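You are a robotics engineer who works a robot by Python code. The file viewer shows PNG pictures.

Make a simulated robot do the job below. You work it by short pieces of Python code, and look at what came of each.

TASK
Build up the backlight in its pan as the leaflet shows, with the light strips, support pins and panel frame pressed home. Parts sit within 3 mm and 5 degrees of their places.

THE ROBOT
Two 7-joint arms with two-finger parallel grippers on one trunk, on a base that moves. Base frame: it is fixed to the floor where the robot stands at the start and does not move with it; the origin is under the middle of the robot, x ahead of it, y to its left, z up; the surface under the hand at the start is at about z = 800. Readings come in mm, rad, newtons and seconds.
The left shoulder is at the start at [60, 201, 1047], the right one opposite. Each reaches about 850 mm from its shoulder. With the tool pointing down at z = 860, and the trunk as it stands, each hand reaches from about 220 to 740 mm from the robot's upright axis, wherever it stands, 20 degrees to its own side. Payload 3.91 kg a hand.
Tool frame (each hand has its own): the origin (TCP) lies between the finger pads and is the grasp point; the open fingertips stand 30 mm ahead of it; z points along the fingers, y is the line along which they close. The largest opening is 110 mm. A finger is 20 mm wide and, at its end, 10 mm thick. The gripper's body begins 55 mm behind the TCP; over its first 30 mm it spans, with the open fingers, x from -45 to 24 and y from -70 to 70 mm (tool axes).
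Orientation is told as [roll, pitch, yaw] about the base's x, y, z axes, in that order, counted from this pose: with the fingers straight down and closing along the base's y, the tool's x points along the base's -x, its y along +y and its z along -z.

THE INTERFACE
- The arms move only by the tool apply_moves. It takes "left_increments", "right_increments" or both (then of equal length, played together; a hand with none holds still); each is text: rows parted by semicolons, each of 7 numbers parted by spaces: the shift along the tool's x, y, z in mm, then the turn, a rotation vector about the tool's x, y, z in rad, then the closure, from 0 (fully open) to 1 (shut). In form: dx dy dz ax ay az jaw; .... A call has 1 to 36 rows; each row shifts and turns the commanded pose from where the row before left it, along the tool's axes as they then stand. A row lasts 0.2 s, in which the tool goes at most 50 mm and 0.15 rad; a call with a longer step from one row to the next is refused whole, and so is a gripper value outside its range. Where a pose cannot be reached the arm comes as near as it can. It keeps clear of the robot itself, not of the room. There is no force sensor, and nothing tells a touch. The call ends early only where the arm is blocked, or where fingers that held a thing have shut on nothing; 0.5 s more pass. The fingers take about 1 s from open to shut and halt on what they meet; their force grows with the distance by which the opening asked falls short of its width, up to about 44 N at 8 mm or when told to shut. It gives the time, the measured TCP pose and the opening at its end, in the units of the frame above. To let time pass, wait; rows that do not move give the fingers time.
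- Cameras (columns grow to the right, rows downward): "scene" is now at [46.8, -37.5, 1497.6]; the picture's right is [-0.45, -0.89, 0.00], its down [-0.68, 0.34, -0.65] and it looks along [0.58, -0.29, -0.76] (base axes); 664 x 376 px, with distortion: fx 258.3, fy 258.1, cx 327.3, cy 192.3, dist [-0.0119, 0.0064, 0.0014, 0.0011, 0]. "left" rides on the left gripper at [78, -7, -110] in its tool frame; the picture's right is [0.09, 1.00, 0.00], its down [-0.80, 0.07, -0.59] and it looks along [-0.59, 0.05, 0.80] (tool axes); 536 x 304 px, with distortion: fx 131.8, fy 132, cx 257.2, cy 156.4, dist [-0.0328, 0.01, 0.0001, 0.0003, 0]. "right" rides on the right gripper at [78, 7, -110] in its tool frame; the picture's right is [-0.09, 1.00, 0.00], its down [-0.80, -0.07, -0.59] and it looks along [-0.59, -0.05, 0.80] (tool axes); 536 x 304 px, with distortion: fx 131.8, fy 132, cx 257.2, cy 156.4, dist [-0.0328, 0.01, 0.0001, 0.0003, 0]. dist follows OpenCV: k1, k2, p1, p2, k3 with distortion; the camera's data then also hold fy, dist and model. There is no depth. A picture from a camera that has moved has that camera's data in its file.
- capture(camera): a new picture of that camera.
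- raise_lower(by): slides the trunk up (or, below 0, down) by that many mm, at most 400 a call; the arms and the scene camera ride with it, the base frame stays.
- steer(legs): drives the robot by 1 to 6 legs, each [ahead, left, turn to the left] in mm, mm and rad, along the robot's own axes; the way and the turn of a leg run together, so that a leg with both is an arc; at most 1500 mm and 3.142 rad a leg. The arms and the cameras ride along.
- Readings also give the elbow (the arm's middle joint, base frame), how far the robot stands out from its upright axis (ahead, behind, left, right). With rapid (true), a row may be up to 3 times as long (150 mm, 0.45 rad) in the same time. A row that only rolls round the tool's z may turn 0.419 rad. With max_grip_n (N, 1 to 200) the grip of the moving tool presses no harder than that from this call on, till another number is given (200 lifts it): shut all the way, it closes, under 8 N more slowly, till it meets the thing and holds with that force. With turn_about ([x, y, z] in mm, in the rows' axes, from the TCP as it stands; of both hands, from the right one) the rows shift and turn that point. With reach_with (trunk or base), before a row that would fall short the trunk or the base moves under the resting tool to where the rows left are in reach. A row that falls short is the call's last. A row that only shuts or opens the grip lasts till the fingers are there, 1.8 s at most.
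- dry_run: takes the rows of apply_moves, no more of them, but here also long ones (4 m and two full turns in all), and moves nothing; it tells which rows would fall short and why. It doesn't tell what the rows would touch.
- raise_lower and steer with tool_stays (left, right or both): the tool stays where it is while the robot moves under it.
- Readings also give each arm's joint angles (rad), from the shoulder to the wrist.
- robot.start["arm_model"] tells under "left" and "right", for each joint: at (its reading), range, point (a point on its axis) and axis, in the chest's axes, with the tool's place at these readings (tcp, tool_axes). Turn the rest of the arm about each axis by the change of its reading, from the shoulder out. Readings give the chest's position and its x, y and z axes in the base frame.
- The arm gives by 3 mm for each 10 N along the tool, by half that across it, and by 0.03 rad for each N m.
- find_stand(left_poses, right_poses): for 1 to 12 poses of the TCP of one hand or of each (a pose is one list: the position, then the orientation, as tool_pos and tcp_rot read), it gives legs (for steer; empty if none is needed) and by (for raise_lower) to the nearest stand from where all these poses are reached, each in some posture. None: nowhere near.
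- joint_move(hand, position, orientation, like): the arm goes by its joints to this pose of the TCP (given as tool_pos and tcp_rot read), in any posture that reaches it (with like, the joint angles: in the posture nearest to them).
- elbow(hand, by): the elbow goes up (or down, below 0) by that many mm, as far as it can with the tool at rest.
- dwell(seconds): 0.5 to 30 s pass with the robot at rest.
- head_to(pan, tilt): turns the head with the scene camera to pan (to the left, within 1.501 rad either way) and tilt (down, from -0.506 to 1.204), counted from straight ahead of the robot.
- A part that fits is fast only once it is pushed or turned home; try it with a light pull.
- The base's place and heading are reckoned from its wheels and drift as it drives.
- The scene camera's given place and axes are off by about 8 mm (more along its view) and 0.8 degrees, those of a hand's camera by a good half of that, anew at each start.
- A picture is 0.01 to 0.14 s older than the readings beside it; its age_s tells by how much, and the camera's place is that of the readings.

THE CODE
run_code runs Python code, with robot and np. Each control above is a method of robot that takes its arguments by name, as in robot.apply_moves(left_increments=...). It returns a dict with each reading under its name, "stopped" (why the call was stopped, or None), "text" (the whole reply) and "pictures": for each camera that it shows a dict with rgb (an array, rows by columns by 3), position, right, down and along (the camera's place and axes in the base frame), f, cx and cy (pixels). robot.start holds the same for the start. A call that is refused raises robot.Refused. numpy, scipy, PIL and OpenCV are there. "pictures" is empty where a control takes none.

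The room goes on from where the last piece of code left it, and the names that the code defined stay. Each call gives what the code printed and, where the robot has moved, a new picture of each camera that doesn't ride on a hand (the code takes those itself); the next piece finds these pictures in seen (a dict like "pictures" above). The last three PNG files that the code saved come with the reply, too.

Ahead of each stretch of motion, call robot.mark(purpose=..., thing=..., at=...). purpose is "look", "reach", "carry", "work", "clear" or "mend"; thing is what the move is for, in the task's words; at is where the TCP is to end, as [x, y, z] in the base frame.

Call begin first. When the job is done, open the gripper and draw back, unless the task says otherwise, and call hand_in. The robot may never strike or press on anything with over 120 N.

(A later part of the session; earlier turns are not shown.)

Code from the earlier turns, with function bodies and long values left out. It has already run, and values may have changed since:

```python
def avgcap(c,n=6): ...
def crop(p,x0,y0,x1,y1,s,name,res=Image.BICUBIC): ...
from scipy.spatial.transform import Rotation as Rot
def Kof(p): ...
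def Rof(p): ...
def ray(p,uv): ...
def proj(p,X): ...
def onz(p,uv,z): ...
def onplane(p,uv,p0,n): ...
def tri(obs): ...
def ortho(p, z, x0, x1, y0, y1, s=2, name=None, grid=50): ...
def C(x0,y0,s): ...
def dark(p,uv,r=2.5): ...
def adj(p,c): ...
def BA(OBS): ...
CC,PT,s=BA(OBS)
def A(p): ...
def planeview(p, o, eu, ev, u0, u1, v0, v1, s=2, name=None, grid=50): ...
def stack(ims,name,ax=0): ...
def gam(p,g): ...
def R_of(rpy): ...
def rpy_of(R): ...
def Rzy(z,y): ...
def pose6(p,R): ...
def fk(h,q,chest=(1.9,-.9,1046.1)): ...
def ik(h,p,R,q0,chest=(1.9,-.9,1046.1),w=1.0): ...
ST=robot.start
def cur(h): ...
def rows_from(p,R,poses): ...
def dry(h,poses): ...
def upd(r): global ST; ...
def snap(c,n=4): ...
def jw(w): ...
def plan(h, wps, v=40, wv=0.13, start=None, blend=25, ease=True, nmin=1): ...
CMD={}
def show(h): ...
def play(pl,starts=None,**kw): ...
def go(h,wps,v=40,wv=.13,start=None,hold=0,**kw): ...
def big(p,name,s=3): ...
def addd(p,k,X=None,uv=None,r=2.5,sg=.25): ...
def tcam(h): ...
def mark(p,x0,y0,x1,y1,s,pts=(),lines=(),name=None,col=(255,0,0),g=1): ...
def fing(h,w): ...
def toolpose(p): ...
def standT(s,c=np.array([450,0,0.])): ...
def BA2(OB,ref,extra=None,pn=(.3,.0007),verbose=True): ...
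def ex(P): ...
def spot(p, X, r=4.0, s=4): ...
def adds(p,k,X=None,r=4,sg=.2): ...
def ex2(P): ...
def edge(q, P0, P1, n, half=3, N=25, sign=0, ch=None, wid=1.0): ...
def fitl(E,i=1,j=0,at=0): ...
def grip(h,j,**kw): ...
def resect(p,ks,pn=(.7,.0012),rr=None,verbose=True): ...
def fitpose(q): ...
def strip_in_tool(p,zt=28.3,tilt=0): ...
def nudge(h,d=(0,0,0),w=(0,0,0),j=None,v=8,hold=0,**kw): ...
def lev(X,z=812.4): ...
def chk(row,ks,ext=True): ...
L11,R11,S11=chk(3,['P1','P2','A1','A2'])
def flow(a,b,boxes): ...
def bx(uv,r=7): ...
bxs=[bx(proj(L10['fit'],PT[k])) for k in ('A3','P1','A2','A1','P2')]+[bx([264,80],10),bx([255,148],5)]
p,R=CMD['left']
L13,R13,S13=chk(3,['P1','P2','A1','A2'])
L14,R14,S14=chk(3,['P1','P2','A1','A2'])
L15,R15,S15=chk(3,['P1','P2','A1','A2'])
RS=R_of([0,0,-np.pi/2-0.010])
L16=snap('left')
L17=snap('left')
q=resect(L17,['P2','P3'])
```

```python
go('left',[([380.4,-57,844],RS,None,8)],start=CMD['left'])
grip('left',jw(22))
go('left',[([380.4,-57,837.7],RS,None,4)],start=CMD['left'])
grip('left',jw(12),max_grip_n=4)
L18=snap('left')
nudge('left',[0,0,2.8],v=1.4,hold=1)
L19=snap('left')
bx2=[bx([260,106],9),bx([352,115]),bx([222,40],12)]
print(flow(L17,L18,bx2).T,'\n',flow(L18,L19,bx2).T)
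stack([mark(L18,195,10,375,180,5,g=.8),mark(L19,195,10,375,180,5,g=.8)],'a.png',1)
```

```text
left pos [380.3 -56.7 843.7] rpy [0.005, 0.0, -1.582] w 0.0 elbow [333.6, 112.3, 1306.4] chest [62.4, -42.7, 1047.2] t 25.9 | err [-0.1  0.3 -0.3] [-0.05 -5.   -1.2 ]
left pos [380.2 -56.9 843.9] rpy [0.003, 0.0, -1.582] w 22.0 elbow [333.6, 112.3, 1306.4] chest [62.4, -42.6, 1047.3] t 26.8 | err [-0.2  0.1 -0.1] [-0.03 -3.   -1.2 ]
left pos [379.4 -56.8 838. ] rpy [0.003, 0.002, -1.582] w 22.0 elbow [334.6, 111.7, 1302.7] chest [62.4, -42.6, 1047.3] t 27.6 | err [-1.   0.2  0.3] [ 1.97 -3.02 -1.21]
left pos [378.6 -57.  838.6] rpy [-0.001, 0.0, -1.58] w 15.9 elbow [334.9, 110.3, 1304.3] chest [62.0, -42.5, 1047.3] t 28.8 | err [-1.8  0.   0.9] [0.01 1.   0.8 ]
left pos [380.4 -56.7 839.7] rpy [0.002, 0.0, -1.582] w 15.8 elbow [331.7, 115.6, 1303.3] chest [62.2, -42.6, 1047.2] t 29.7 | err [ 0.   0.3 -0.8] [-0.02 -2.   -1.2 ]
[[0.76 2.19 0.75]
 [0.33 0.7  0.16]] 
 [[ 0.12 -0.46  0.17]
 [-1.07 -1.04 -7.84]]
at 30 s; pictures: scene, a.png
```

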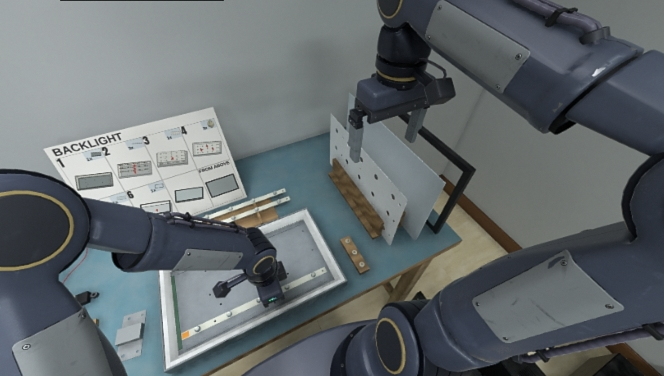

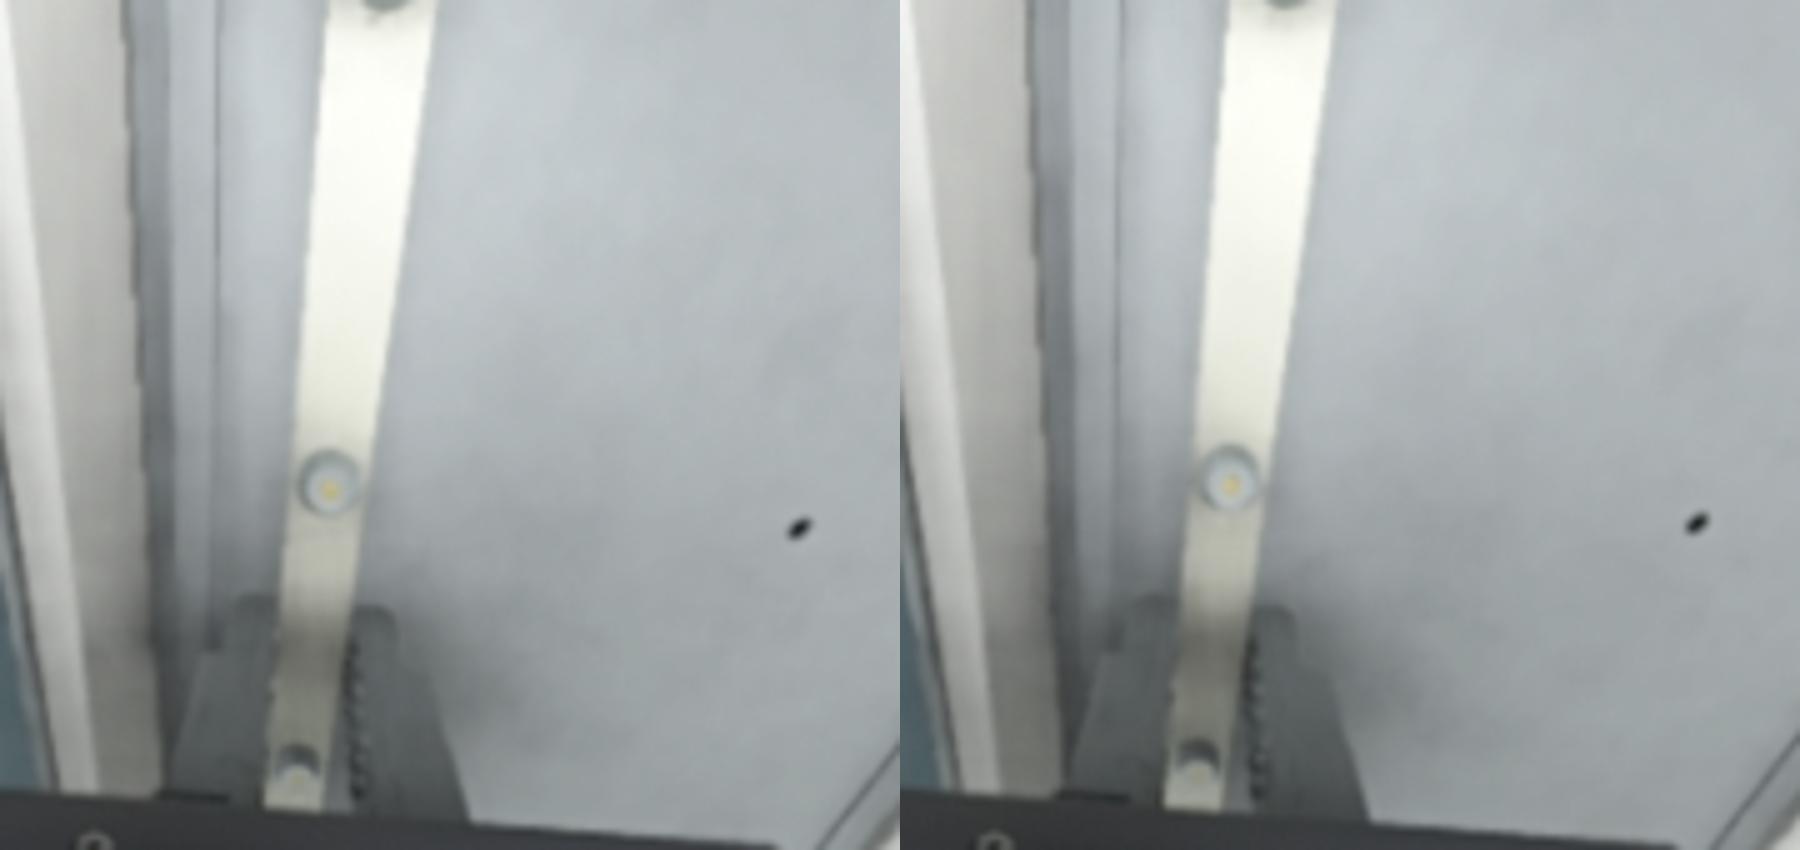

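```python
nudge('left',[0,0,3],v=1.5,hold=1)
L20=snap('left')
bx2=[bx([260,106],9),bx([352,115]),bx([254,163],5)]
print(flow(L18,L20,bx2).T)
stack([mark(L18,195,10,375,180,4,g=.8),mark(L20,195,10,375,180,4,g=.8)],'a.png',1)
```

```text
STOPPED: stopped in row 4 (left hand): the held thing left the tool; the commanded pose is now the measured one
time: 30.9
left_tool_pos: [380.7, -56.8, 844.6]
left_tcp_rot: [0.002, 0.0, -1.58]
left_width: 10.9
left_joint angles: [-0.559, 0.829, 0.133, 2.051, -0.7, 0.604, -0.272]
left_elbow: [332.2, 115.5, 1306.1]
right_tool_pos: [394.9, -336.5, 1203.6]
right_tcp_rot: [0.002, 0.003, -0.001]
right_width: 109.8
right_joint angles: [0.276, -0.11, 0.361, 1.557, -0.312, 1.712, 0.044]
right_elbow: [82.8, -347.6, 1366.2]
left joints allow a turn about the tool's z of: [3.142, -4.887]
trunk travel left (down, up): [-491.0, 99.0]
robot x, y, heading: [62.4, -37.4, -0.004]
stands out: [380.0, 287.0, 296.0, 368.0]
chest position: [62.5, -42.6, 1047.3]
chest axes: [[1.0, -0.0015, -0.0013], [0.0015, 1.0, 0.0008], [0.0013, -0.0008, 1.0]]
head pan, tilt: [-0.464, 0.867]
stopped in row 4 (left hand): the held thing left the tool; the commanded pose is now the measured one
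left pos [380.7 -56.8 844.6] rpy [0.002, 0.0, -1.58] w 10.9 elbow [332.2, 115.5, 1306.1] chest [62.5, -42.6, 1047.3] t 30.9 | err [0.3 0.2 1.1] [-0.02 -2.    0.8 ]
[[-1.14 -4.09  0.7 ]
 [-1.68 -1.81 -2.06]]
at 31 s; pictures: scene, a.png
```

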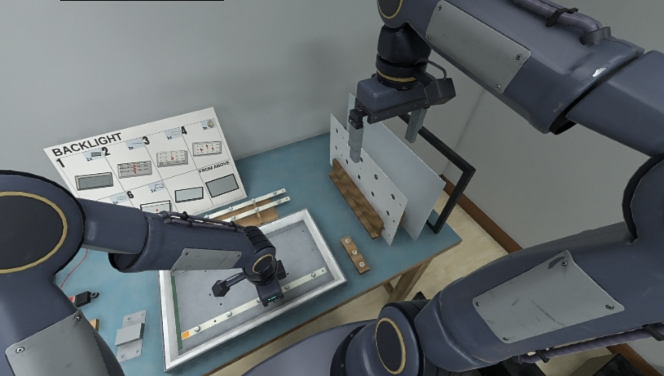

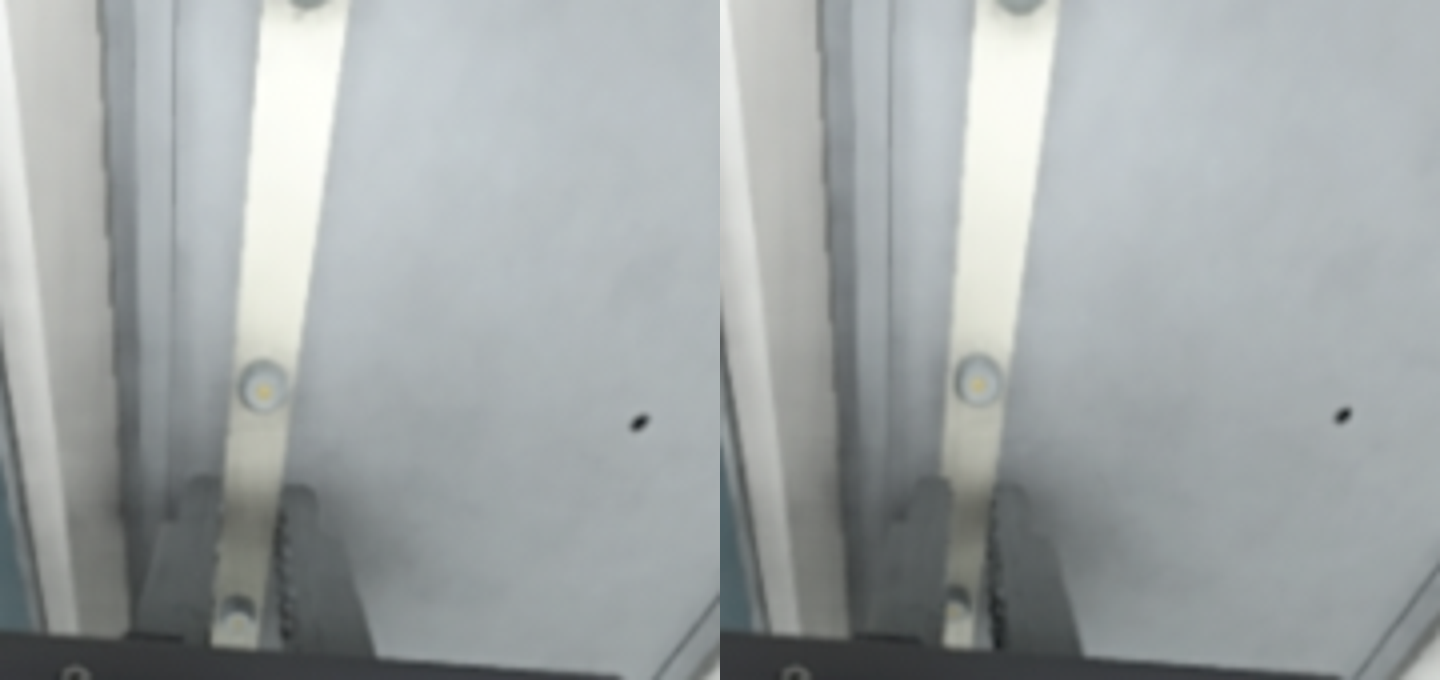

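```python
CMD['left']=cur('left')
robot.mark(purpose='reach',thing='light strip',at=[657.7,-8,840.5])
go('left',[([384,-56,866],RS,jw(16),22),([420,-50,884],RS,jw(26)),([620,-12,884],RS,jw(26)),([654,-8,868],RS,None,25),([657.7,-8,849],RS,None,12)],start=CMD['left'],max_grip_n=30)
def look_strip(i):
    L=snap('left'); ks=['H%d'%k for k in range(i,4)]+['P2','A1']; q=resect(L,ks); p,R=fitpose(q)
    xc=PT['H%d'%i][0]-1; z=812.4
    f=np.array([fitl(edge(q,[xc+1+s*8.3,100,z],[xc+s*8.3,15,z],[s,0,0],sign=-1),at=-8) for s in (-1,1)]).mean(0)
    print('tool',p,rpy_of(R)*1e3,'tip',p+R@[0,.4,29],'strip x at -8',f[0],'slope',f[1]); return L,p,R,f
L21,p,R,f=look_strip(2); big(L21,'a.png',2)
```

```text
left pos [654.7  -8.4 849.9] rpy [0.0, 0.002, -1.582] w 25.9 elbow [426.5, 150.8, 1195.2] chest [62.2, -40.8, 1047.3] t 33.5 | err [-3.  -0.4  0.9] [ 2.   -0.02 -1.2 ]
resect [-0.5  -1.39  0.04 -0.25 -0.28  0.19] [ 0.25 -0.63 -0.15 -0.09 -1.98 -0.68  2.42  6.17]
tool [656.29  -9.23 850.48] [   -0.25     0.74 -1581.01] tip [656.68  -9.21 821.48] strip x at -8 657.7571660641263 slope 11.486106652676536
at 34 s; pictures: scene, a.png
```

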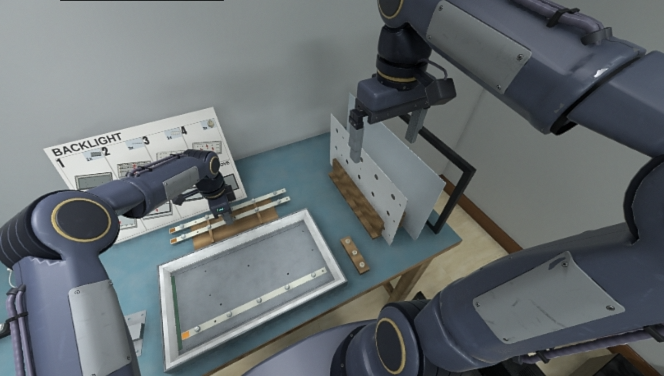

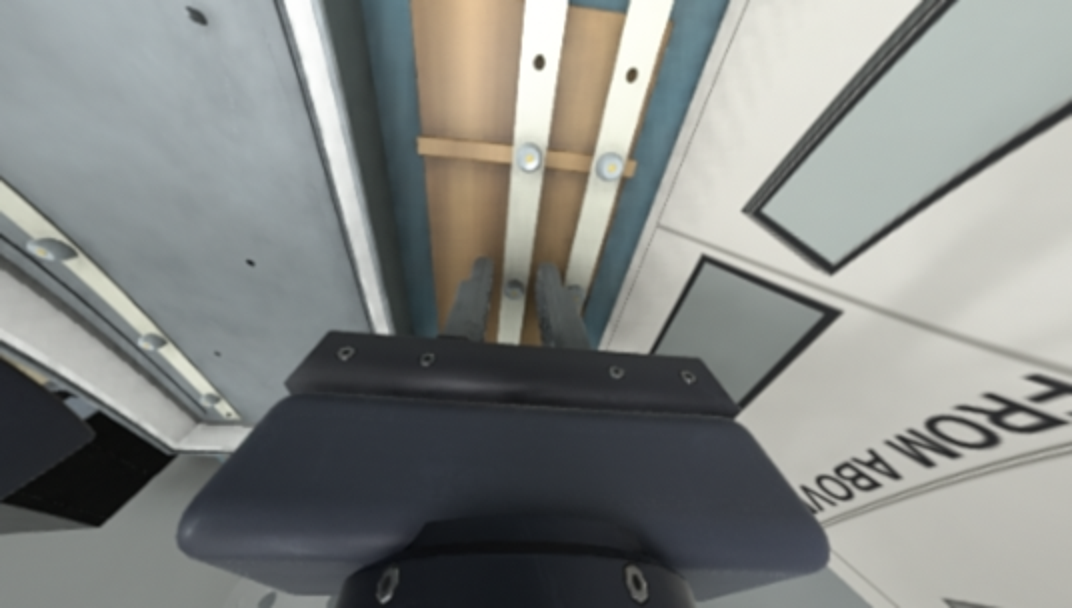

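```python
nudge('left',[.8,.5,-9.6],j=jw(23),v=6)
L=snap('left'); q=resect(L,['H2','H3','P2','P3']); pp,Rp=fitpose(q); print(pp,rpy_of(Rp)*1e3)
Sx=snap('scene'); resect(Sx,['P1','P2','P3','A1','A2','B1','B2'])
if 839.3<pp[2]<841:
    grip('left',1,max_grip_n=30)
    L22=snap('left'); q=resect(L22,['H3','P2','P3']); pp,Rp=fitpose(q); print(pp,rpy_of(Rp)*1e3)
    Ht,Gt=strip_in_tool(L22); Ht,Gt=lev(Ht),lev(Gt); print(Ht,Gt)
```

```text
left pos [658.2  -7.8 840.6] rpy [0.0, 0.002, -1.582] w 23.2 elbow [426.3, 149.0, 1191.0] chest [62.2, -40.8, 1047.3] t 34.5 | err [-0.3 -0.3  1.2] [ 2.   -0.02 -1.2 ]
resect [ 0.45  0.31 -0.58 -0.41  0.04 -0.78] [ 0.19 -0.16 -0.15 -0.09  0.31 -0.05 -0.2   0.84]
[658.26  -8.71 841.11] [   -0.08     3.04 -1581.93]
resect [-0.05  0.02  0.05 -0.02  0.09  0.06] [-0.37 -0.68  0.15  0.38 -0.2   0.46  0.53  0.52 -0.14 -0.09  0.33 -0.59 -0.28  0.  ]
at 35 s; pictures: scene
```

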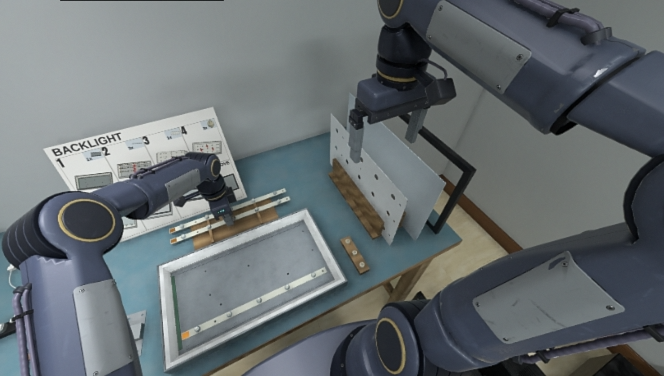

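```python
grip('left',1,max_grip_n=22)
L22=snap('left'); q=resect(L22,['H3','P2','P3']); pp,Rp=fitpose(q); print(pp,rpy_of(Rp)*1e3)
Ht,Gt=strip_in_tool(L22); Ht,Gt=lev(Ht),lev(Gt); print(Ht,Gt)
def target(row):
    a,b=PT['A%d'%row],PT['B%d'%row]; d=Rp@(Ht-Gt); e=a-b
    Rt=Rot.from_rotvec([0,0,np.arctan2(e[1],e[0])-np.arctan2(d[1],d[0])]).as_matrix()@Rp
    return (a+b)/2-Rt@(Ht+Gt)/2,Rt
pt,Rt=target(2); print(pt,rpy_of(Rt))
robot.mark(purpose='carry',thing='light strip',at=[float(pt[0]),float(pt[1]),839])
p0,R0_=CMD['left']
go('left',[([p0[0],p0[1],858],R0_,None,12),([p0[0]-12,p0[1],880],R0_,None,22)],start=CMD['left'])
if ST['left_width']>12:
    go('left',[([600,-7,884],Rt,None),([490,pt[1],878],Rt,None),([pt[0]+4,pt[1],860],Rt,None,25),([pt[0],pt[1],844.5],Rt,None,9)],start=CMD['left'],hold=1)
    L23,R23,S23=chk(2,['P1','P2','A1']); crop(L23,165,15,375,175,6,'a.png')
```

```text
left pos [658.5  -7.9 840.9] rpy [-0.002, 0.001, -1.582] w 14.9 elbow [426.3, 149.0, 1191.0] chest [62.0, -40.8, 1047.3] t 35.5 | err [ 0.  -0.4  1.5] [ 1.02  1.99 -1.2 ]
resect [ 0.5   0.17 -0.46 -0.14  0.63 -0.99] [ 0.01 -0.25 -0.01 -0.15  0.32  0.89]
[658.62  -8.66 841.15] [   -1.28     3.98 -1581.41]
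strip in tool: y0 0.42 slope 4.9 width 16.29 dslope 0.2 hole [95.38  0.8  28.3 ]
[95.37  0.8  29.13] [-192.82   -0.6    27.98]
[450.38  -6.49 837.83] [-0.    0.   -1.58]
left pos [646.6  -6.4 880.8] rpy [-0.002, 0.003, -1.582] w 14.9 elbow [413.5, 157.3, 1215.8] chest [62.1, -40.8, 1047.3] t 36.8 | err [0.1 1.1 0.8] [ 3.02  1.97 -1.2 ]
left pos [451.2  -5.6 843.3] rpy [-0.003, 0.004, -1.571] w 14.9 elbow [351.7, 159.5, 1295.0] chest [61.7, -40.8, 1047.3] t 39.0 | err [ 0.82  0.89 -1.2 ] [0.03 1.72 4.76]
resect [-1.09  0.26 -0.4  -0.07 -0.72  0.53] [ 0.42 -0.32 -1.88  0.75  0.61 -0.21]
tool [450.88  -6.43 844.05] [   -0.03     4.19 -1573.81] A err [0.34 0.06 6.24] B err [0.9  0.07 6.17]
strip in tool: y0 0.42 slope 5.1 width 16.10 dslope 1.3 hole [95.42  0.85 28.3 ]
right B edge err 1.80 slope 8.3 P3 [ 0.06 -0.35  0.  ]
scene B edge err 2.37 slope 4.8 P3 [-0.08 -0.34  0.  ]
at 39 s; pictures: scene, a.png
```

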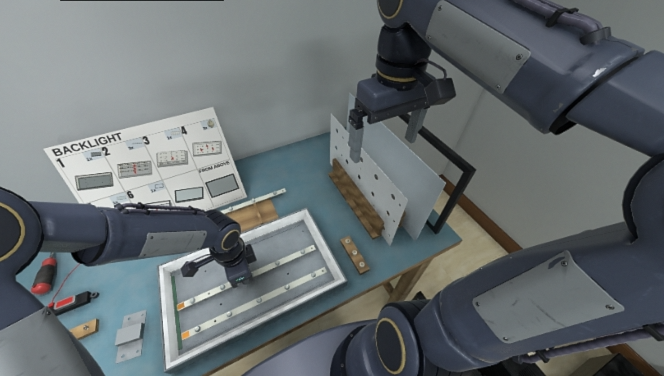

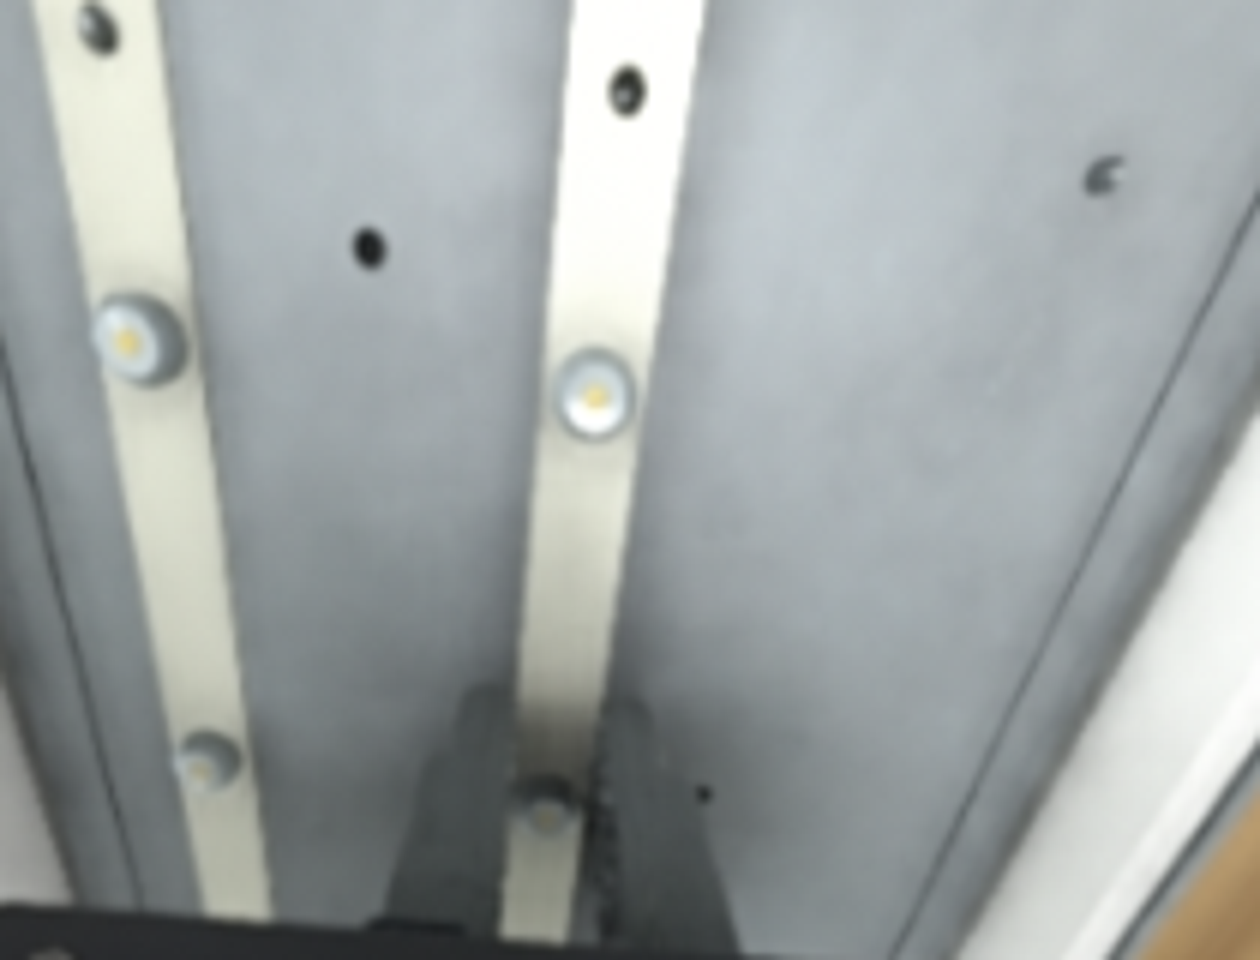

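```python
nudge('left',[-1.0,-.1,-1.8],[0,0,-.002])
L23,R23,S23=chk(2,['P1','A1']); crop(L23,215,15,315,75,6,'a.png')
```

```text
left pos [451.5  -5.6 843.1] rpy [-0.003, 0.004, -1.571] w 14.9 elbow [351.7, 159.5, 1295.0] chest [61.7, -40.8, 1047.3] t 39.5 | err [2.12 0.99 0.4 ] [0.03 1.72 6.76]
resect [-1.36  0.12  0.55 -0.18 -0.57 -0.12] [-0.13 -0.14 -0.73  0.53]
tool [451.25  -6.26 844.46] [   -1.64     0.71 -1571.45] A err [0.45 0.13 6.32] B err [1.69 0.13 7.26]
strip in tool: y0 0.41 slope 5.3 width 16.08 dslope 1.8 hole [95.41  0.86 28.3 ]
right B edge err 1.46 slope 5.0 P3 [ 0.14 -0.33  0.  ]
scene B edge err 1.45 slope 6.7 P3 [ 0.07 -0.29  0.  ]
at 40 s; pictures: scene, a.png
```

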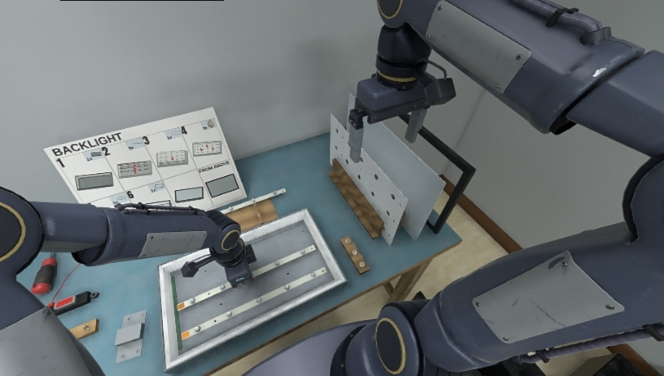

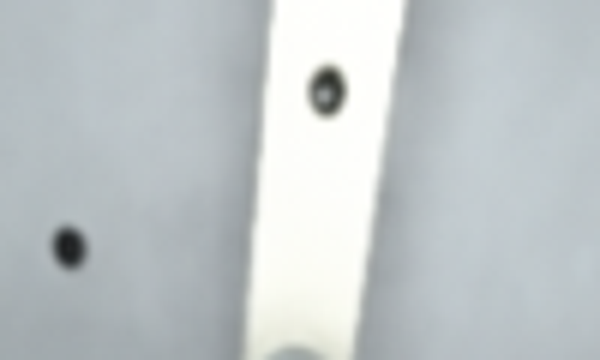

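```python
nudge('left',[0,0,-2.0],[0,0,-.0005])
L23,R23,S23=chk(2,['P1','A1']); crop(L23,215,15,315,75,6,'a.png')
```

```text
left pos [450.7  -6.2 840.3] rpy [-0.002, -0.002, -1.572] w 14.9 elbow [353.4, 162.3, 1291.7] chest [61.6, -40.9, 1046.1] t 40.0 | err [ 1.32  0.39 -0.4 ] [-5.97  0.75  6.26]
resect [-0.5  -0.73 -0.68  0.38 -0.26 -0.01] [-0.17 -0.31  0.01  0.19]
tool [451.13  -6.6  841.35] [   -0.86    -3.08 -1570.68] A err [ 0.28 -0.31  2.84] B err [ 1.74 -0.3   4.87]
strip in tool: y0 0.42 slope 5.0 width 16.03 dslope 2.3 hole [95.16  0.81 28.3 ]
right B edge err 1.73 slope 1.6 P3 [ 0.13 -0.35  0.  ]
scene B edge err 2.11 slope 2.3 P3 [ 0.16 -0.16  0.  ]
at 40 s; pictures: scene, a.png
```

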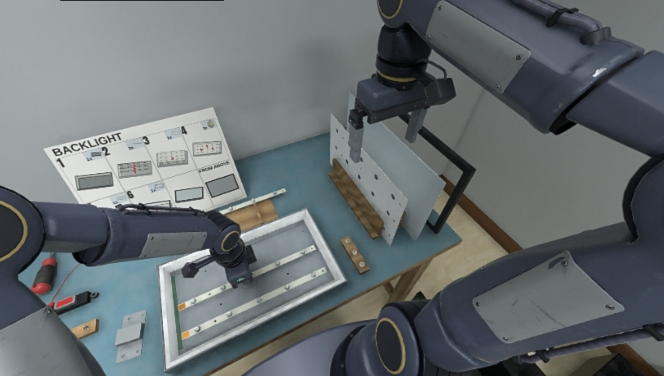

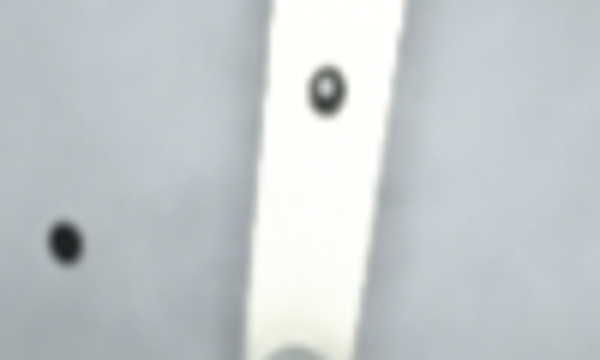

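```python
nudge('left',[0,0,-1.2],[0,0,-.002])
L23,R23,S23=chk(2,['P1','A1']); crop(L23,215,15,315,75,6,'a.png')
```

```text
left pos [451.3  -7.1 839.9] rpy [0.002, 0.003, -1.579] w 14.9 elbow [353.0, 156.7, 1291.9] chest [61.7, -41.0, 1046.0] t 40.5 | err [ 1.92 -0.51  0.4 ] [-1.01 -3.27  1.25]
resect [-0.45 -0.36 -0.14  0.15 -0.1  -0.22] [-0.04  0.02 -0.31 -0.44]
tool [450.4   -6.73 840.61] [    1.7      6.32 -1579.97] A err [ 0.51 -0.19  3.01] B err [-0.71 -0.16  2.33]
strip in tool: y0 0.42 slope 4.3 width 16.08 dslope 0.9 hole [95.17  0.82 28.3 ]
right B edge err -0.07 slope 12.4 P3 [ 0.12 -0.31  0.  ]
scene B edge err 0.72 slope 8.1 P3 [ 0.05 -0.29  0.  ]
at 41 s; pictures: scene, a.png
```

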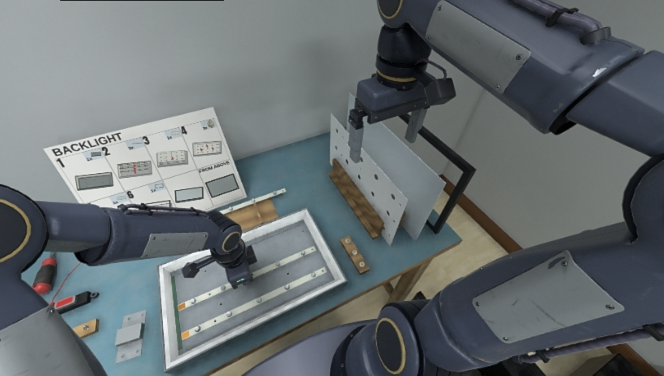

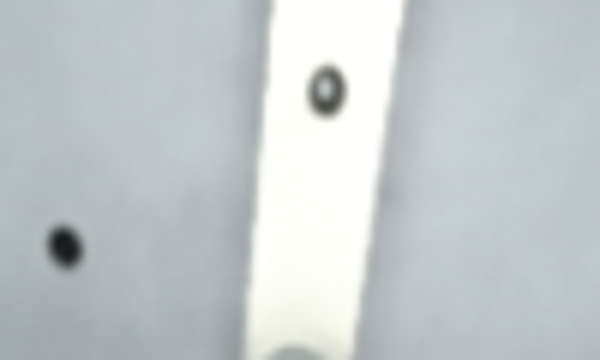

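```python
robot.mark(purpose='work',thing='light strip',at=[450.3,-6.5,839])
nudge('left',[.3,0,-11],v=3.7,hold=2)
L24,R24,S24=chk(2,['P1','A1'])
bx3=[bx(proj(L24['fit'],PT[k])) for k in ('A2','P1','A1')]+[bx([264,80],10),bx([255,148],5),bx([198,142],7)]
print(flow(L23,L24,bx3).T)
crop(L24,165,15,375,175,5,'a.png')
```

```text
left pos [449.5  -5.6 838.5] rpy [0.0, 0.001, -1.579] w 14.9 elbow [356.7, 160.5, 1292.4] chest [60.0, -40.8, 1047.5] t 41.8 | err [-0.18  0.99 10.  ] [-2.99 -1.25  1.25]
resect [-1.14 -0.85 -0.72  0.41 -0.34 -0.22] [-0.26 -0.21 -0.18 -0.18]
tool [450.53  -6.53 839.83] [    1.05     1.93 -1579.28] A err [ 0.55 -0.11  1.8 ] B err [-0.47 -0.08  2.38]
strip in tool: y0 0.44 slope 3.9 width 16.04 dslope 0.8 hole [95.14  0.87 28.3 ]
right B edge err 0.90 slope 11.7 P3 [ 1.1  -0.36  0.  ]
scene B edge err 1.25 slope 9.2 P3 [ 1.12 -0.27  0.  ]
[[ 0.06 -0.26  0.62 -0.03  0.02 -0.26]
 [ 0.02  0.04 -0.1  -0.01  0.03  0.3 ]]
at 42 s; pictures: scene, a.png
```

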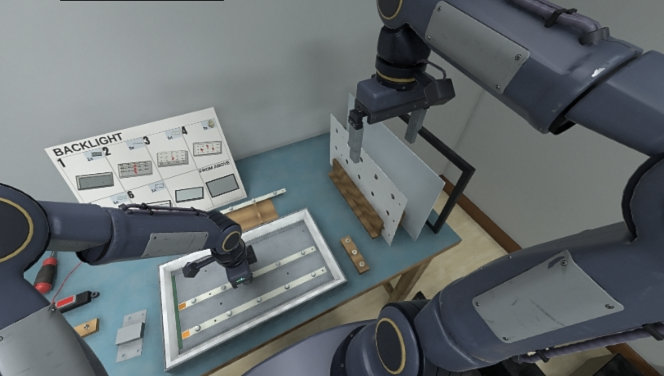

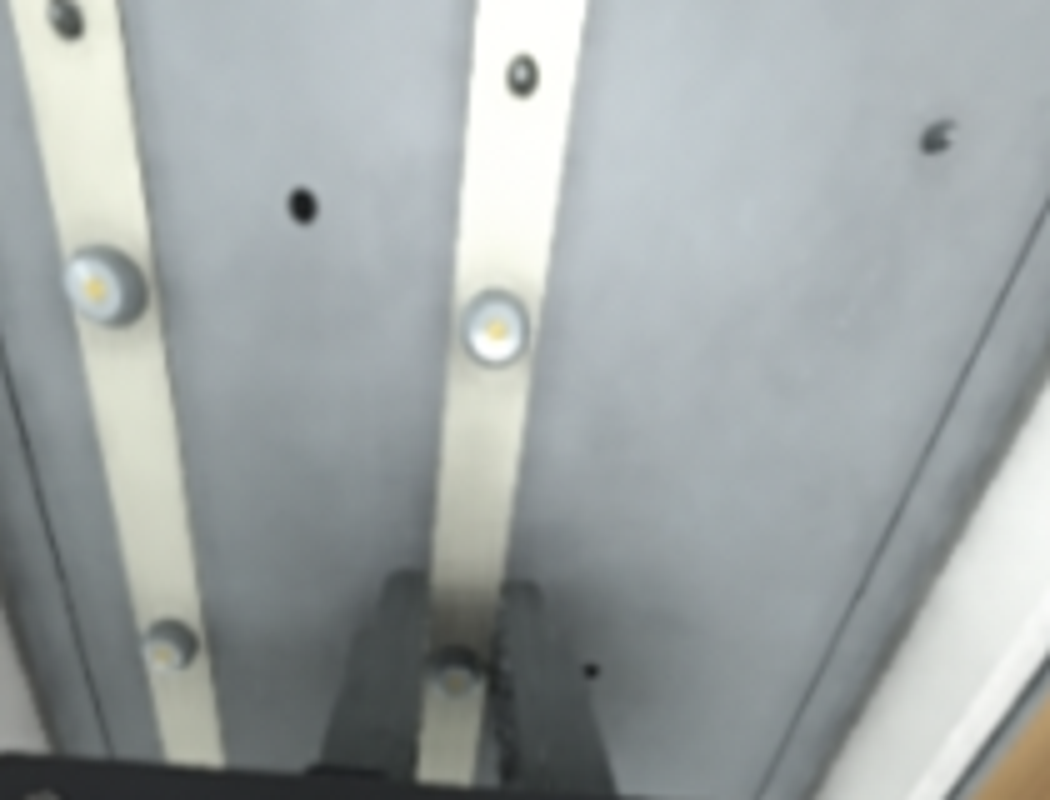

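```python
p,R=CMD['left']
go('left',[([p[0],p[1],838],R,jw(12))],start=CMD['left'],v=4,max_grip_n=4,hold=1)
L25=snap('left')
nudge('left',[0,0,3],v=1.5,hold=1)
L26=snap('left'); print(flow(L24,L25,bx3).T); print(flow(L25,L26,bx3).T)
```

```text
left pos [449.7  -5.7 838.5] rpy [0.0, 0.003, -1.579] w 15.3 elbow [353.2, 158.0, 1292.4] chest [62.0, -41.4, 1045.8] t 42.9 | err [0.02 0.89 0.5 ] [-0.99 -1.27  1.25]
left pos [450.1  -7.7 841.1] rpy [0.0, 0.001, -1.579] w 15.3 elbow [352.2, 159.5, 1293.9] chest [62.2, -41.4, 1046.0] t 43.8 | err [ 0.42 -1.11  0.1 ] [-2.99 -1.25  1.25]
[[-0.16 -0.15 -0.14 -0.14  0.02 -0.06]
 [-0.13 -0.02 -0.1  -0.01  0.02 -0.14]]
[[-0.03  0.57 -1.05  0.05  0.07  0.6 ]
 [ 0.04  0.17  0.35  0.03  0.04 -0.79]]
at 44 s; pictures: scene
```

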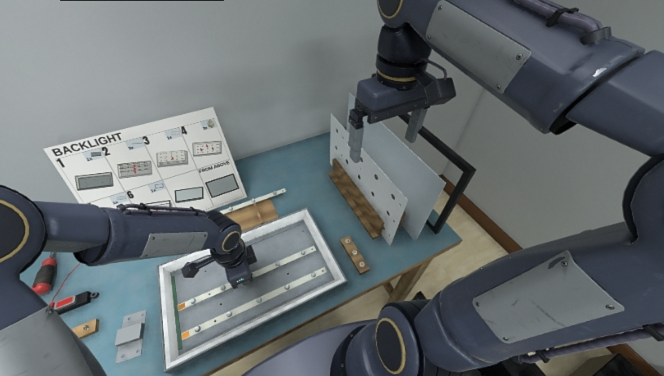

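```python
nudge('left',[0,0,-3],v=2)
grip('left',jw(22),max_grip_n=44)
L27,R27,S27=chk(2,['P1','A1']); print(flow(L25,L27,bx3).T); crop(L27,215,15,315,75,6,'a.png')
```

```text
left pos [449.3  -7.2 838.7] rpy [0.0, 0.001, -1.579] w 15.3 elbow [351.7, 157.5, 1290.1] chest [62.1, -41.4, 1046.0] t 44.4 | err [-0.38 -0.61  0.7 ] [-2.99 -1.25  1.25]
left pos [449.1  -7.4 838.7] rpy [0.0, 0.001, -1.579] w 21.3 elbow [351.7, 157.5, 1290.1] chest [61.9, -41.4, 1046.0] t 45.2 | err [-0.58 -0.81  0.7 ] [-2.99 -1.25  1.25]
resect [-1.24  0.26 -0.02 -0.08 -0.25 -0.33] [-0.32  0.18 -0.03 -0.25]
tool [449.36  -6.55 839.44] [    0.37     5.55 -1580.63] A err [-0.51 -0.03  1.76] B err [-1.92  0.    1.3 ]
strip in tool: y0 0.72 slope 2.1 width 15.97 dslope 1.9 hole [95.4   0.68 28.3 ]
right B edge err -0.41 slope 14.1 P3 [ 0.22 -0.39  0.  ]
scene B edge err 0.40 slope 9.1 P3 [ 0.46 -0.15  0.  ]
[[ 0.22  1.4   1.33  0.33  0.2   0.99]
 [-0.25  0.26  0.29 -0.12  0.28  0.16]]
at 45 s; pictures: scene, a.png
```

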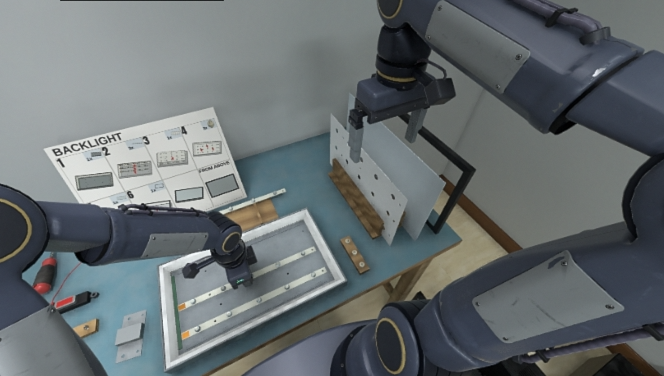

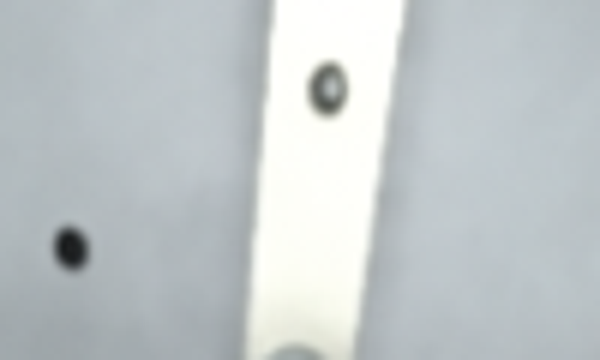

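```python
def press_strip(x,y=-57.7):
    robot.mark(purpose='work',thing='light strip',at=[x,y,840.5])
    go('left',[([x,-10,853],RS,None,14),([x,y,856],RS,1,18),([x,y,845],RS,1,7),([x,y,828],RS,1,4.5)],start=CMD['left'],hold=2)
    return snap('left')
def pull_strip(x,y=-57.7):
    go('left',[([x,y,844],RS,None,8)],start=CMD['left'])
    grip('left',jw(22))
    go('left',[([x,y,837.7],RS,None,4)],start=CMD['left'])
    grip('left',jw(12),max_grip_n=4)
    La=snap('left')
    r=nudge('left',[0,0,3],v=1.5,hold=1); Lb=snap('left')
    b=[bx([260,106],9),bx([254,163],5),bx([292,109],6),bx([231,104],6),bx([196,100],9)]
    print(flow(La,Lb,b).T)
    if r['stopped']: CMD['left']=cur('left')
    stack([mark(La,165,10,345,180,5,g=.8),mark(Lb,165,10,345,180,5,g=.8)],'a.png',1)
    return La,Lb
L28=press_strip(450.2)
La,Lb=pull_strip(450.2)
```

```text
left pos [450.7 -57.9 841. ] rpy [0.001, 0.003, -1.579] w 0.1 elbow [359.6, 123.3, 1281.6] chest [59.4, -40.4, 1047.0] t 47.9 | err [ 0.5 -0.2 13. ] [ 2.99 -1.03  1.79]
left pos [449.9 -57.9 844. ] rpy [-0.001, 0.001, -1.581] w 0.1 elbow [358.3, 126.8, 1284.4] chest [61.0, -40.2, 1046.8] t 48.9 | err [-0.3 -0.2  0. ] [ 1.01  0.99 -0.2 ]
left pos [450.  -57.7 844.5] rpy [-0.005, 0.0, -1.579] w 21.9 elbow [358.3, 126.8, 1284.4] chest [61.0, -40.2, 1047.0] t 49.7 | err [-0.2  0.   0.5] [0.05 5.   1.8 ]
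left pos [450.5 -56.8 839.2] rpy [-0.005, 0.002, -1.579] w 21.9 elbow [360.1, 125.2, 1283.5] chest [61.0, -40.1, 1047.0] t 50.5 | err [0.3 0.9 1.5] [2.05 4.98 1.8 ]
left pos [450.  -56.9 839.1] rpy [-0.005, 0.0, -1.578] w 15.5 elbow [360.1, 125.2, 1283.5] chest [60.5, -40.2, 1047.0] t 51.9 | err [-0.2  0.8  1.4] [0.04 5.   2.8 ]
STOPPED: stopped in row 4 (left hand): the held thing left the tool; the commanded pose is now the measured one
time: 53.5
left_tool_pos: [451.5, -58.0, 841.7]
left_tcp_rot: [-0.003, 0.0, -1.578]
left_width: 9.0
left_joint angles: [-0.447, 0.899, 0.141, 1.836, -0.651, 0.712, -0.471]
left_elbow: [359.9, 125.1, 1285.2]
right_tool_pos: [393.7, -335.9, 1204.4]
right_tcp_rot: [0.002, 0.003, -0.001]
right_width: 109.8
right_joint angles: [0.276, -0.11, 0.361, 1.557, -0.312, 1.712, 0.044]
right_elbow: [82.7, -348.8, 1364.0]
left joints allow a turn about the tool's z of: [2.967, -4.887]
trunk travel left (down, up): [-491.0, 99.0]
robot x, y, heading: [62.4, -37.4, -0.004]
stands out: [447.0, 287.0, 294.0, 368.0]
chest position: [61.0, -40.2, 1047.0]
chest axes: [[1.0, -0.0015, -0.0015], [0.0015, 1.0, 0.0008], [0.0015, -0.0008, 1.0]]
head pan, tilt: [-0.464, 0.867]
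stopped in row 4 (left hand): the held thing left the tool; the commanded pose is now the measured one
left pos [451.5 -58.  841.7] rpy [-0.003, 0.0, -1.578] w 9.0 elbow [359.9, 125.1, 1285.2] chest [61.0, -40.2, 1047.0] t 53.5 | err [ 1.3 -0.3  1. ] [0.03 3.   2.8 ]
[[-1.33  1.03 -1.86 -0.54 -0.55]
 [-1.16 -0.78 -0.88 -0.3  -0.82]]
at 53 s; pictures: scene, a.png
```

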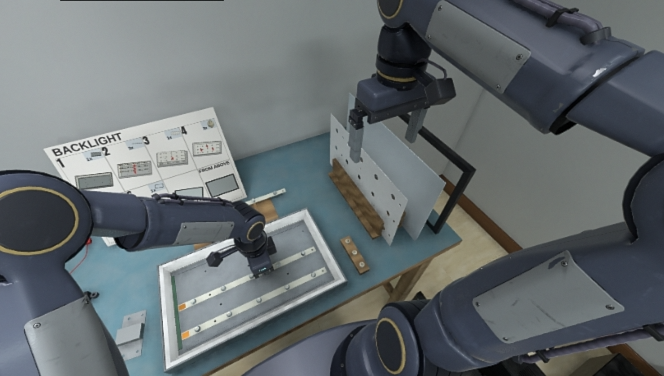

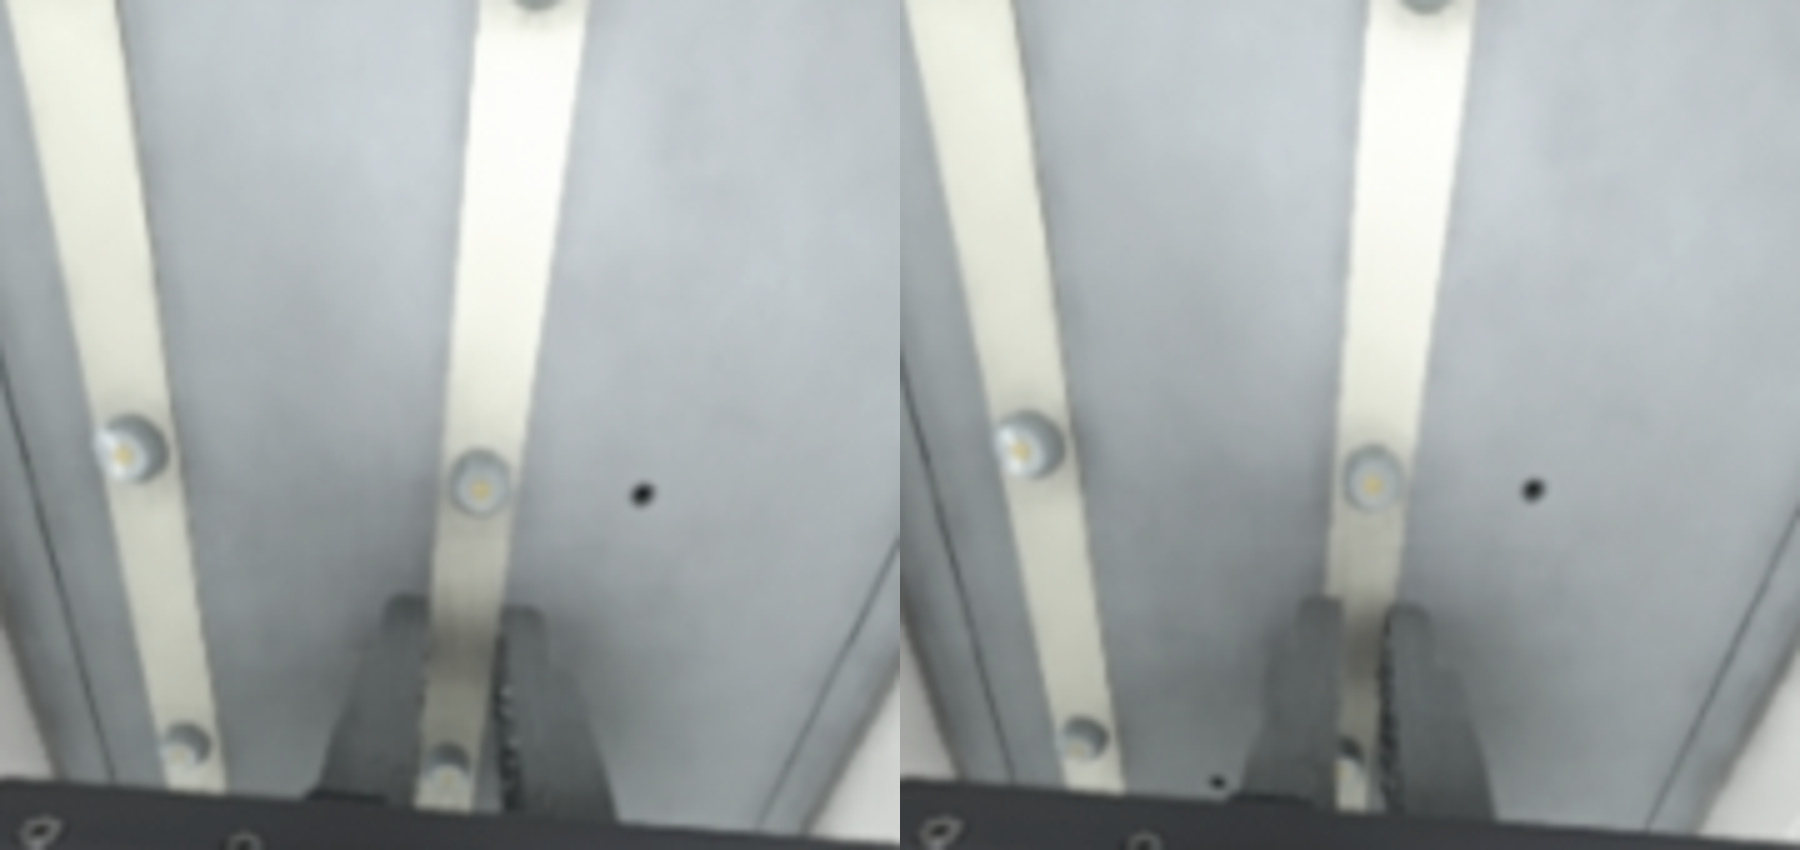

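```python
robot.mark(purpose='reach',thing='light strip',at=[697.8,-8,840.3])
go('left',[([454,-56,866],RS,jw(16),22),([490,-50,884],RS,jw(26)),([640,-14,882],RS,jw(26)),([692,-8,866],RS,None,25),([698.3,-8,849],RS,None,12)],start=CMD['left'],max_grip_n=30,hold=1)
L=snap('left'); q=resect(L,['H3','P2']); p,R=fitpose(q); xc=697.8
f=np.array([fitl(edge(q,[xc+1+s*8.3,100,812.4],[xc+s*8.3,15,812.4],[s,0,0],sign=-1),at=-8) for s in (-1,1)]).mean(0)
print('tool',p,rpy_of(R)*1e3,'tip',p+R@[0,.4,29],f); big(L,'a.png',2)
```

```text
left pos [699.5  -7.2 847.5] rpy [0.001, -0.003, -1.581] w 26.0 elbow [436.3, 132.7, 1157.7] chest [60.9, -40.4, 1046.8] t 56.1 | err [ 1.2  0.8 -1.5] [-3.01 -0.97 -0.2 ]
resect [-1.05 -0.1   0.54 -0.01  0.16 -0.37] [-0.44 -0.05  0.22  0.02]
tool [699.73  -9.36 849.27] [    2.44    -0.64 -1579.96] tip [700.2   -9.38 820.27] [697.87  11.14   0.08]
at 56 s; pictures: scene, a.png
```

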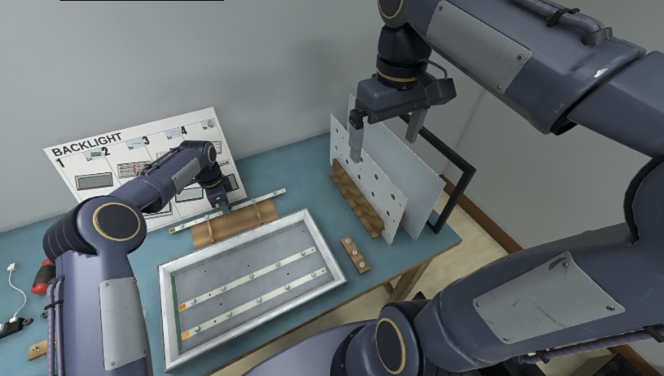

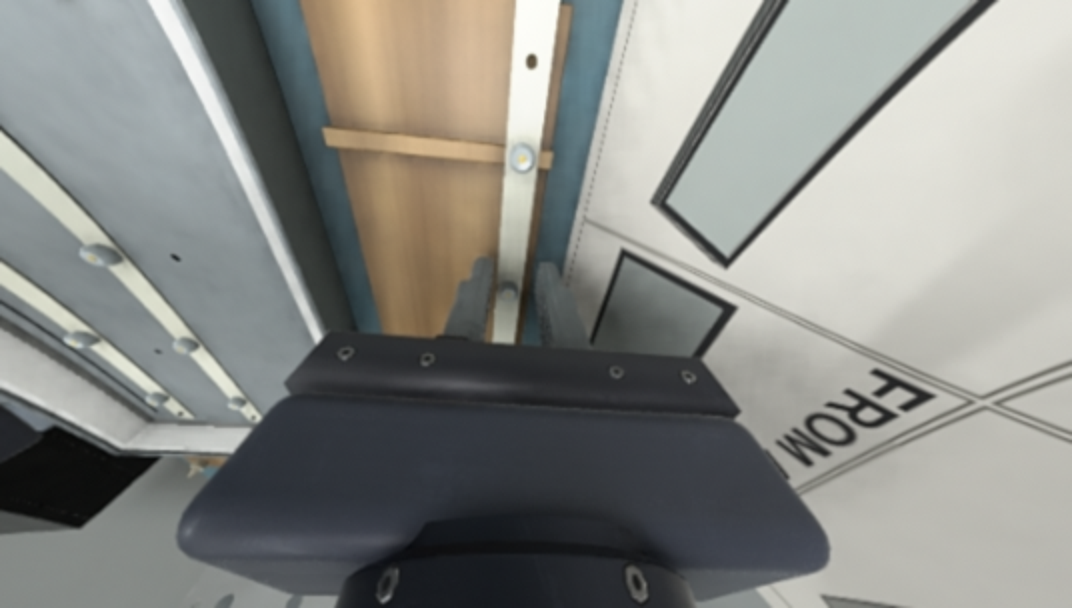

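```python
nudge('left',[-1.6,.7,-9.4],j=jw(23),v=6)
L=snap('left'); q=resect(L,['H3','P2','P3']); pp,Rp=fitpose(q); print(pp,rpy_of(Rp)*1e3)
if 838.8<pp[2]<841.2 and abs(pp[0]-697.5)<2.5:
    grip('left',1,max_grip_n=25)
    L29=snap('left'); q=resect(L29,['P2','P3']); pp,Rp=fitpose(q); print(pp,rpy_of(Rp)*1e3)
    Ht,Gt=strip_in_tool(L29,pp[2]-812.4); Ht,Gt=lev(Ht),lev(Gt); print(Ht,Gt)
    pt,Rt=target(1); print(pt,rpy_of(Rt)*1e3)
    robot.mark(purpose='carry',thing='light strip',at=[float(pt[0]),float(pt[1]),839])
    p0,R0_=CMD['left']
    go('left',[([p0[0],p0[1],858],R0_,None,12),([p0[0]-18,p0[1],878],R0_,None,22)],start=CMD['left'])
    if ST['left_width']>12:
        go('left',[([640,-7,882],Rt,None),([550,pt[1],878],Rt,None),([pt[0]+4,pt[1],860],Rt,None,25),([pt[0],pt[1],844],Rt,None,9)],start=CMD['left'],hold=1)
        L30,R30,S30=chk(1,['P1','P2']); crop(L30,165,15,375,175,5,'a.png')
```

```text
left pos [697.3  -7.8 840.6] rpy [0.001, -0.001, -1.579] w 23.0 elbow [438.3, 133.8, 1157.3] chest [60.8, -40.4, 1046.8] t 57.0 | err [ 0.6 -0.5  1. ] [-1.01 -0.99  1.8 ]
resect [-1.47 -0.12  0.85 -0.05 -0.72  0.63] [-0.26  0.39 -0.09 -0.65 -0.01 -0.03]
[697.8   -8.64 840.62] [    0.61     0.39 -1578.91]
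left pos [697.7  -8.1 840.8] rpy [0.0, 0.0, -1.581] w 14.9 elbow [436.3, 131.9, 1153.3] chest [60.6, -40.3, 1046.8] t 58.2 | err [ 1.  -0.8  1.2] [ 0.   0.  -0.2]
resect [ 0.05 -0.52  0.15  0.41  0.32  0.33] [-0.17 -0.03  0.25 -0.28]
[699.31  -8.34 841.8 ] [   -0.61     0.8  -1579.03]
strip in tool: y0 0.57 slope 4.1 width 16.56 dslope -1.6 hole [95.65  0.84 29.4 ]
[95.65  0.84 29.48] [-192.55   -0.36   29.25]
[520.24  -7.54 838.49] [   -0.61     0.8  -1576.55]
left pos [679.2  -7.  877.6] rpy [0.0, 0.002, -1.58] w 14.9 elbow [426.0, 145.0, 1191.7] chest [60.8, -40.4, 1046.7] t 59.5 | err [ 0.5  0.3 -0.4] [ 2.   -0.02  0.8 ]
left pos [520.   -7.6 841.7] rpy [0.0, 0.002, -1.581] w 14.9 elbow [375.9, 162.0, 1269.3] chest [60.4, -40.3, 1046.8] t 61.5 | err [-0.24 -0.06 -2.3 ] [ 1.19 -0.62 -4.45]
resect [ 0.02  0.15  0.98 -0.24  0.17  0.03] [ 0.22  0.19 -0.31 -0.2 ]
tool [520.71  -7.74 843.59] [   -2.19    -0.04 -1577.5 ] A err [ 0.52 -0.24  5.02] B err [ 0.25 -0.21  5.26]
strip in tool: y0 0.47 slope 4.8 width 16.04 dslope 3.3 hole [95.39  0.87 28.3 ]
right B edge err 0.39 slope 2.1 P3 [ 0.13 -0.5   0.  ]
scene B edge err 0.57 slope 10.2 P3 [-0.07 -0.35  0.  ]
at 62 s; pictures: scene, a.png
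```

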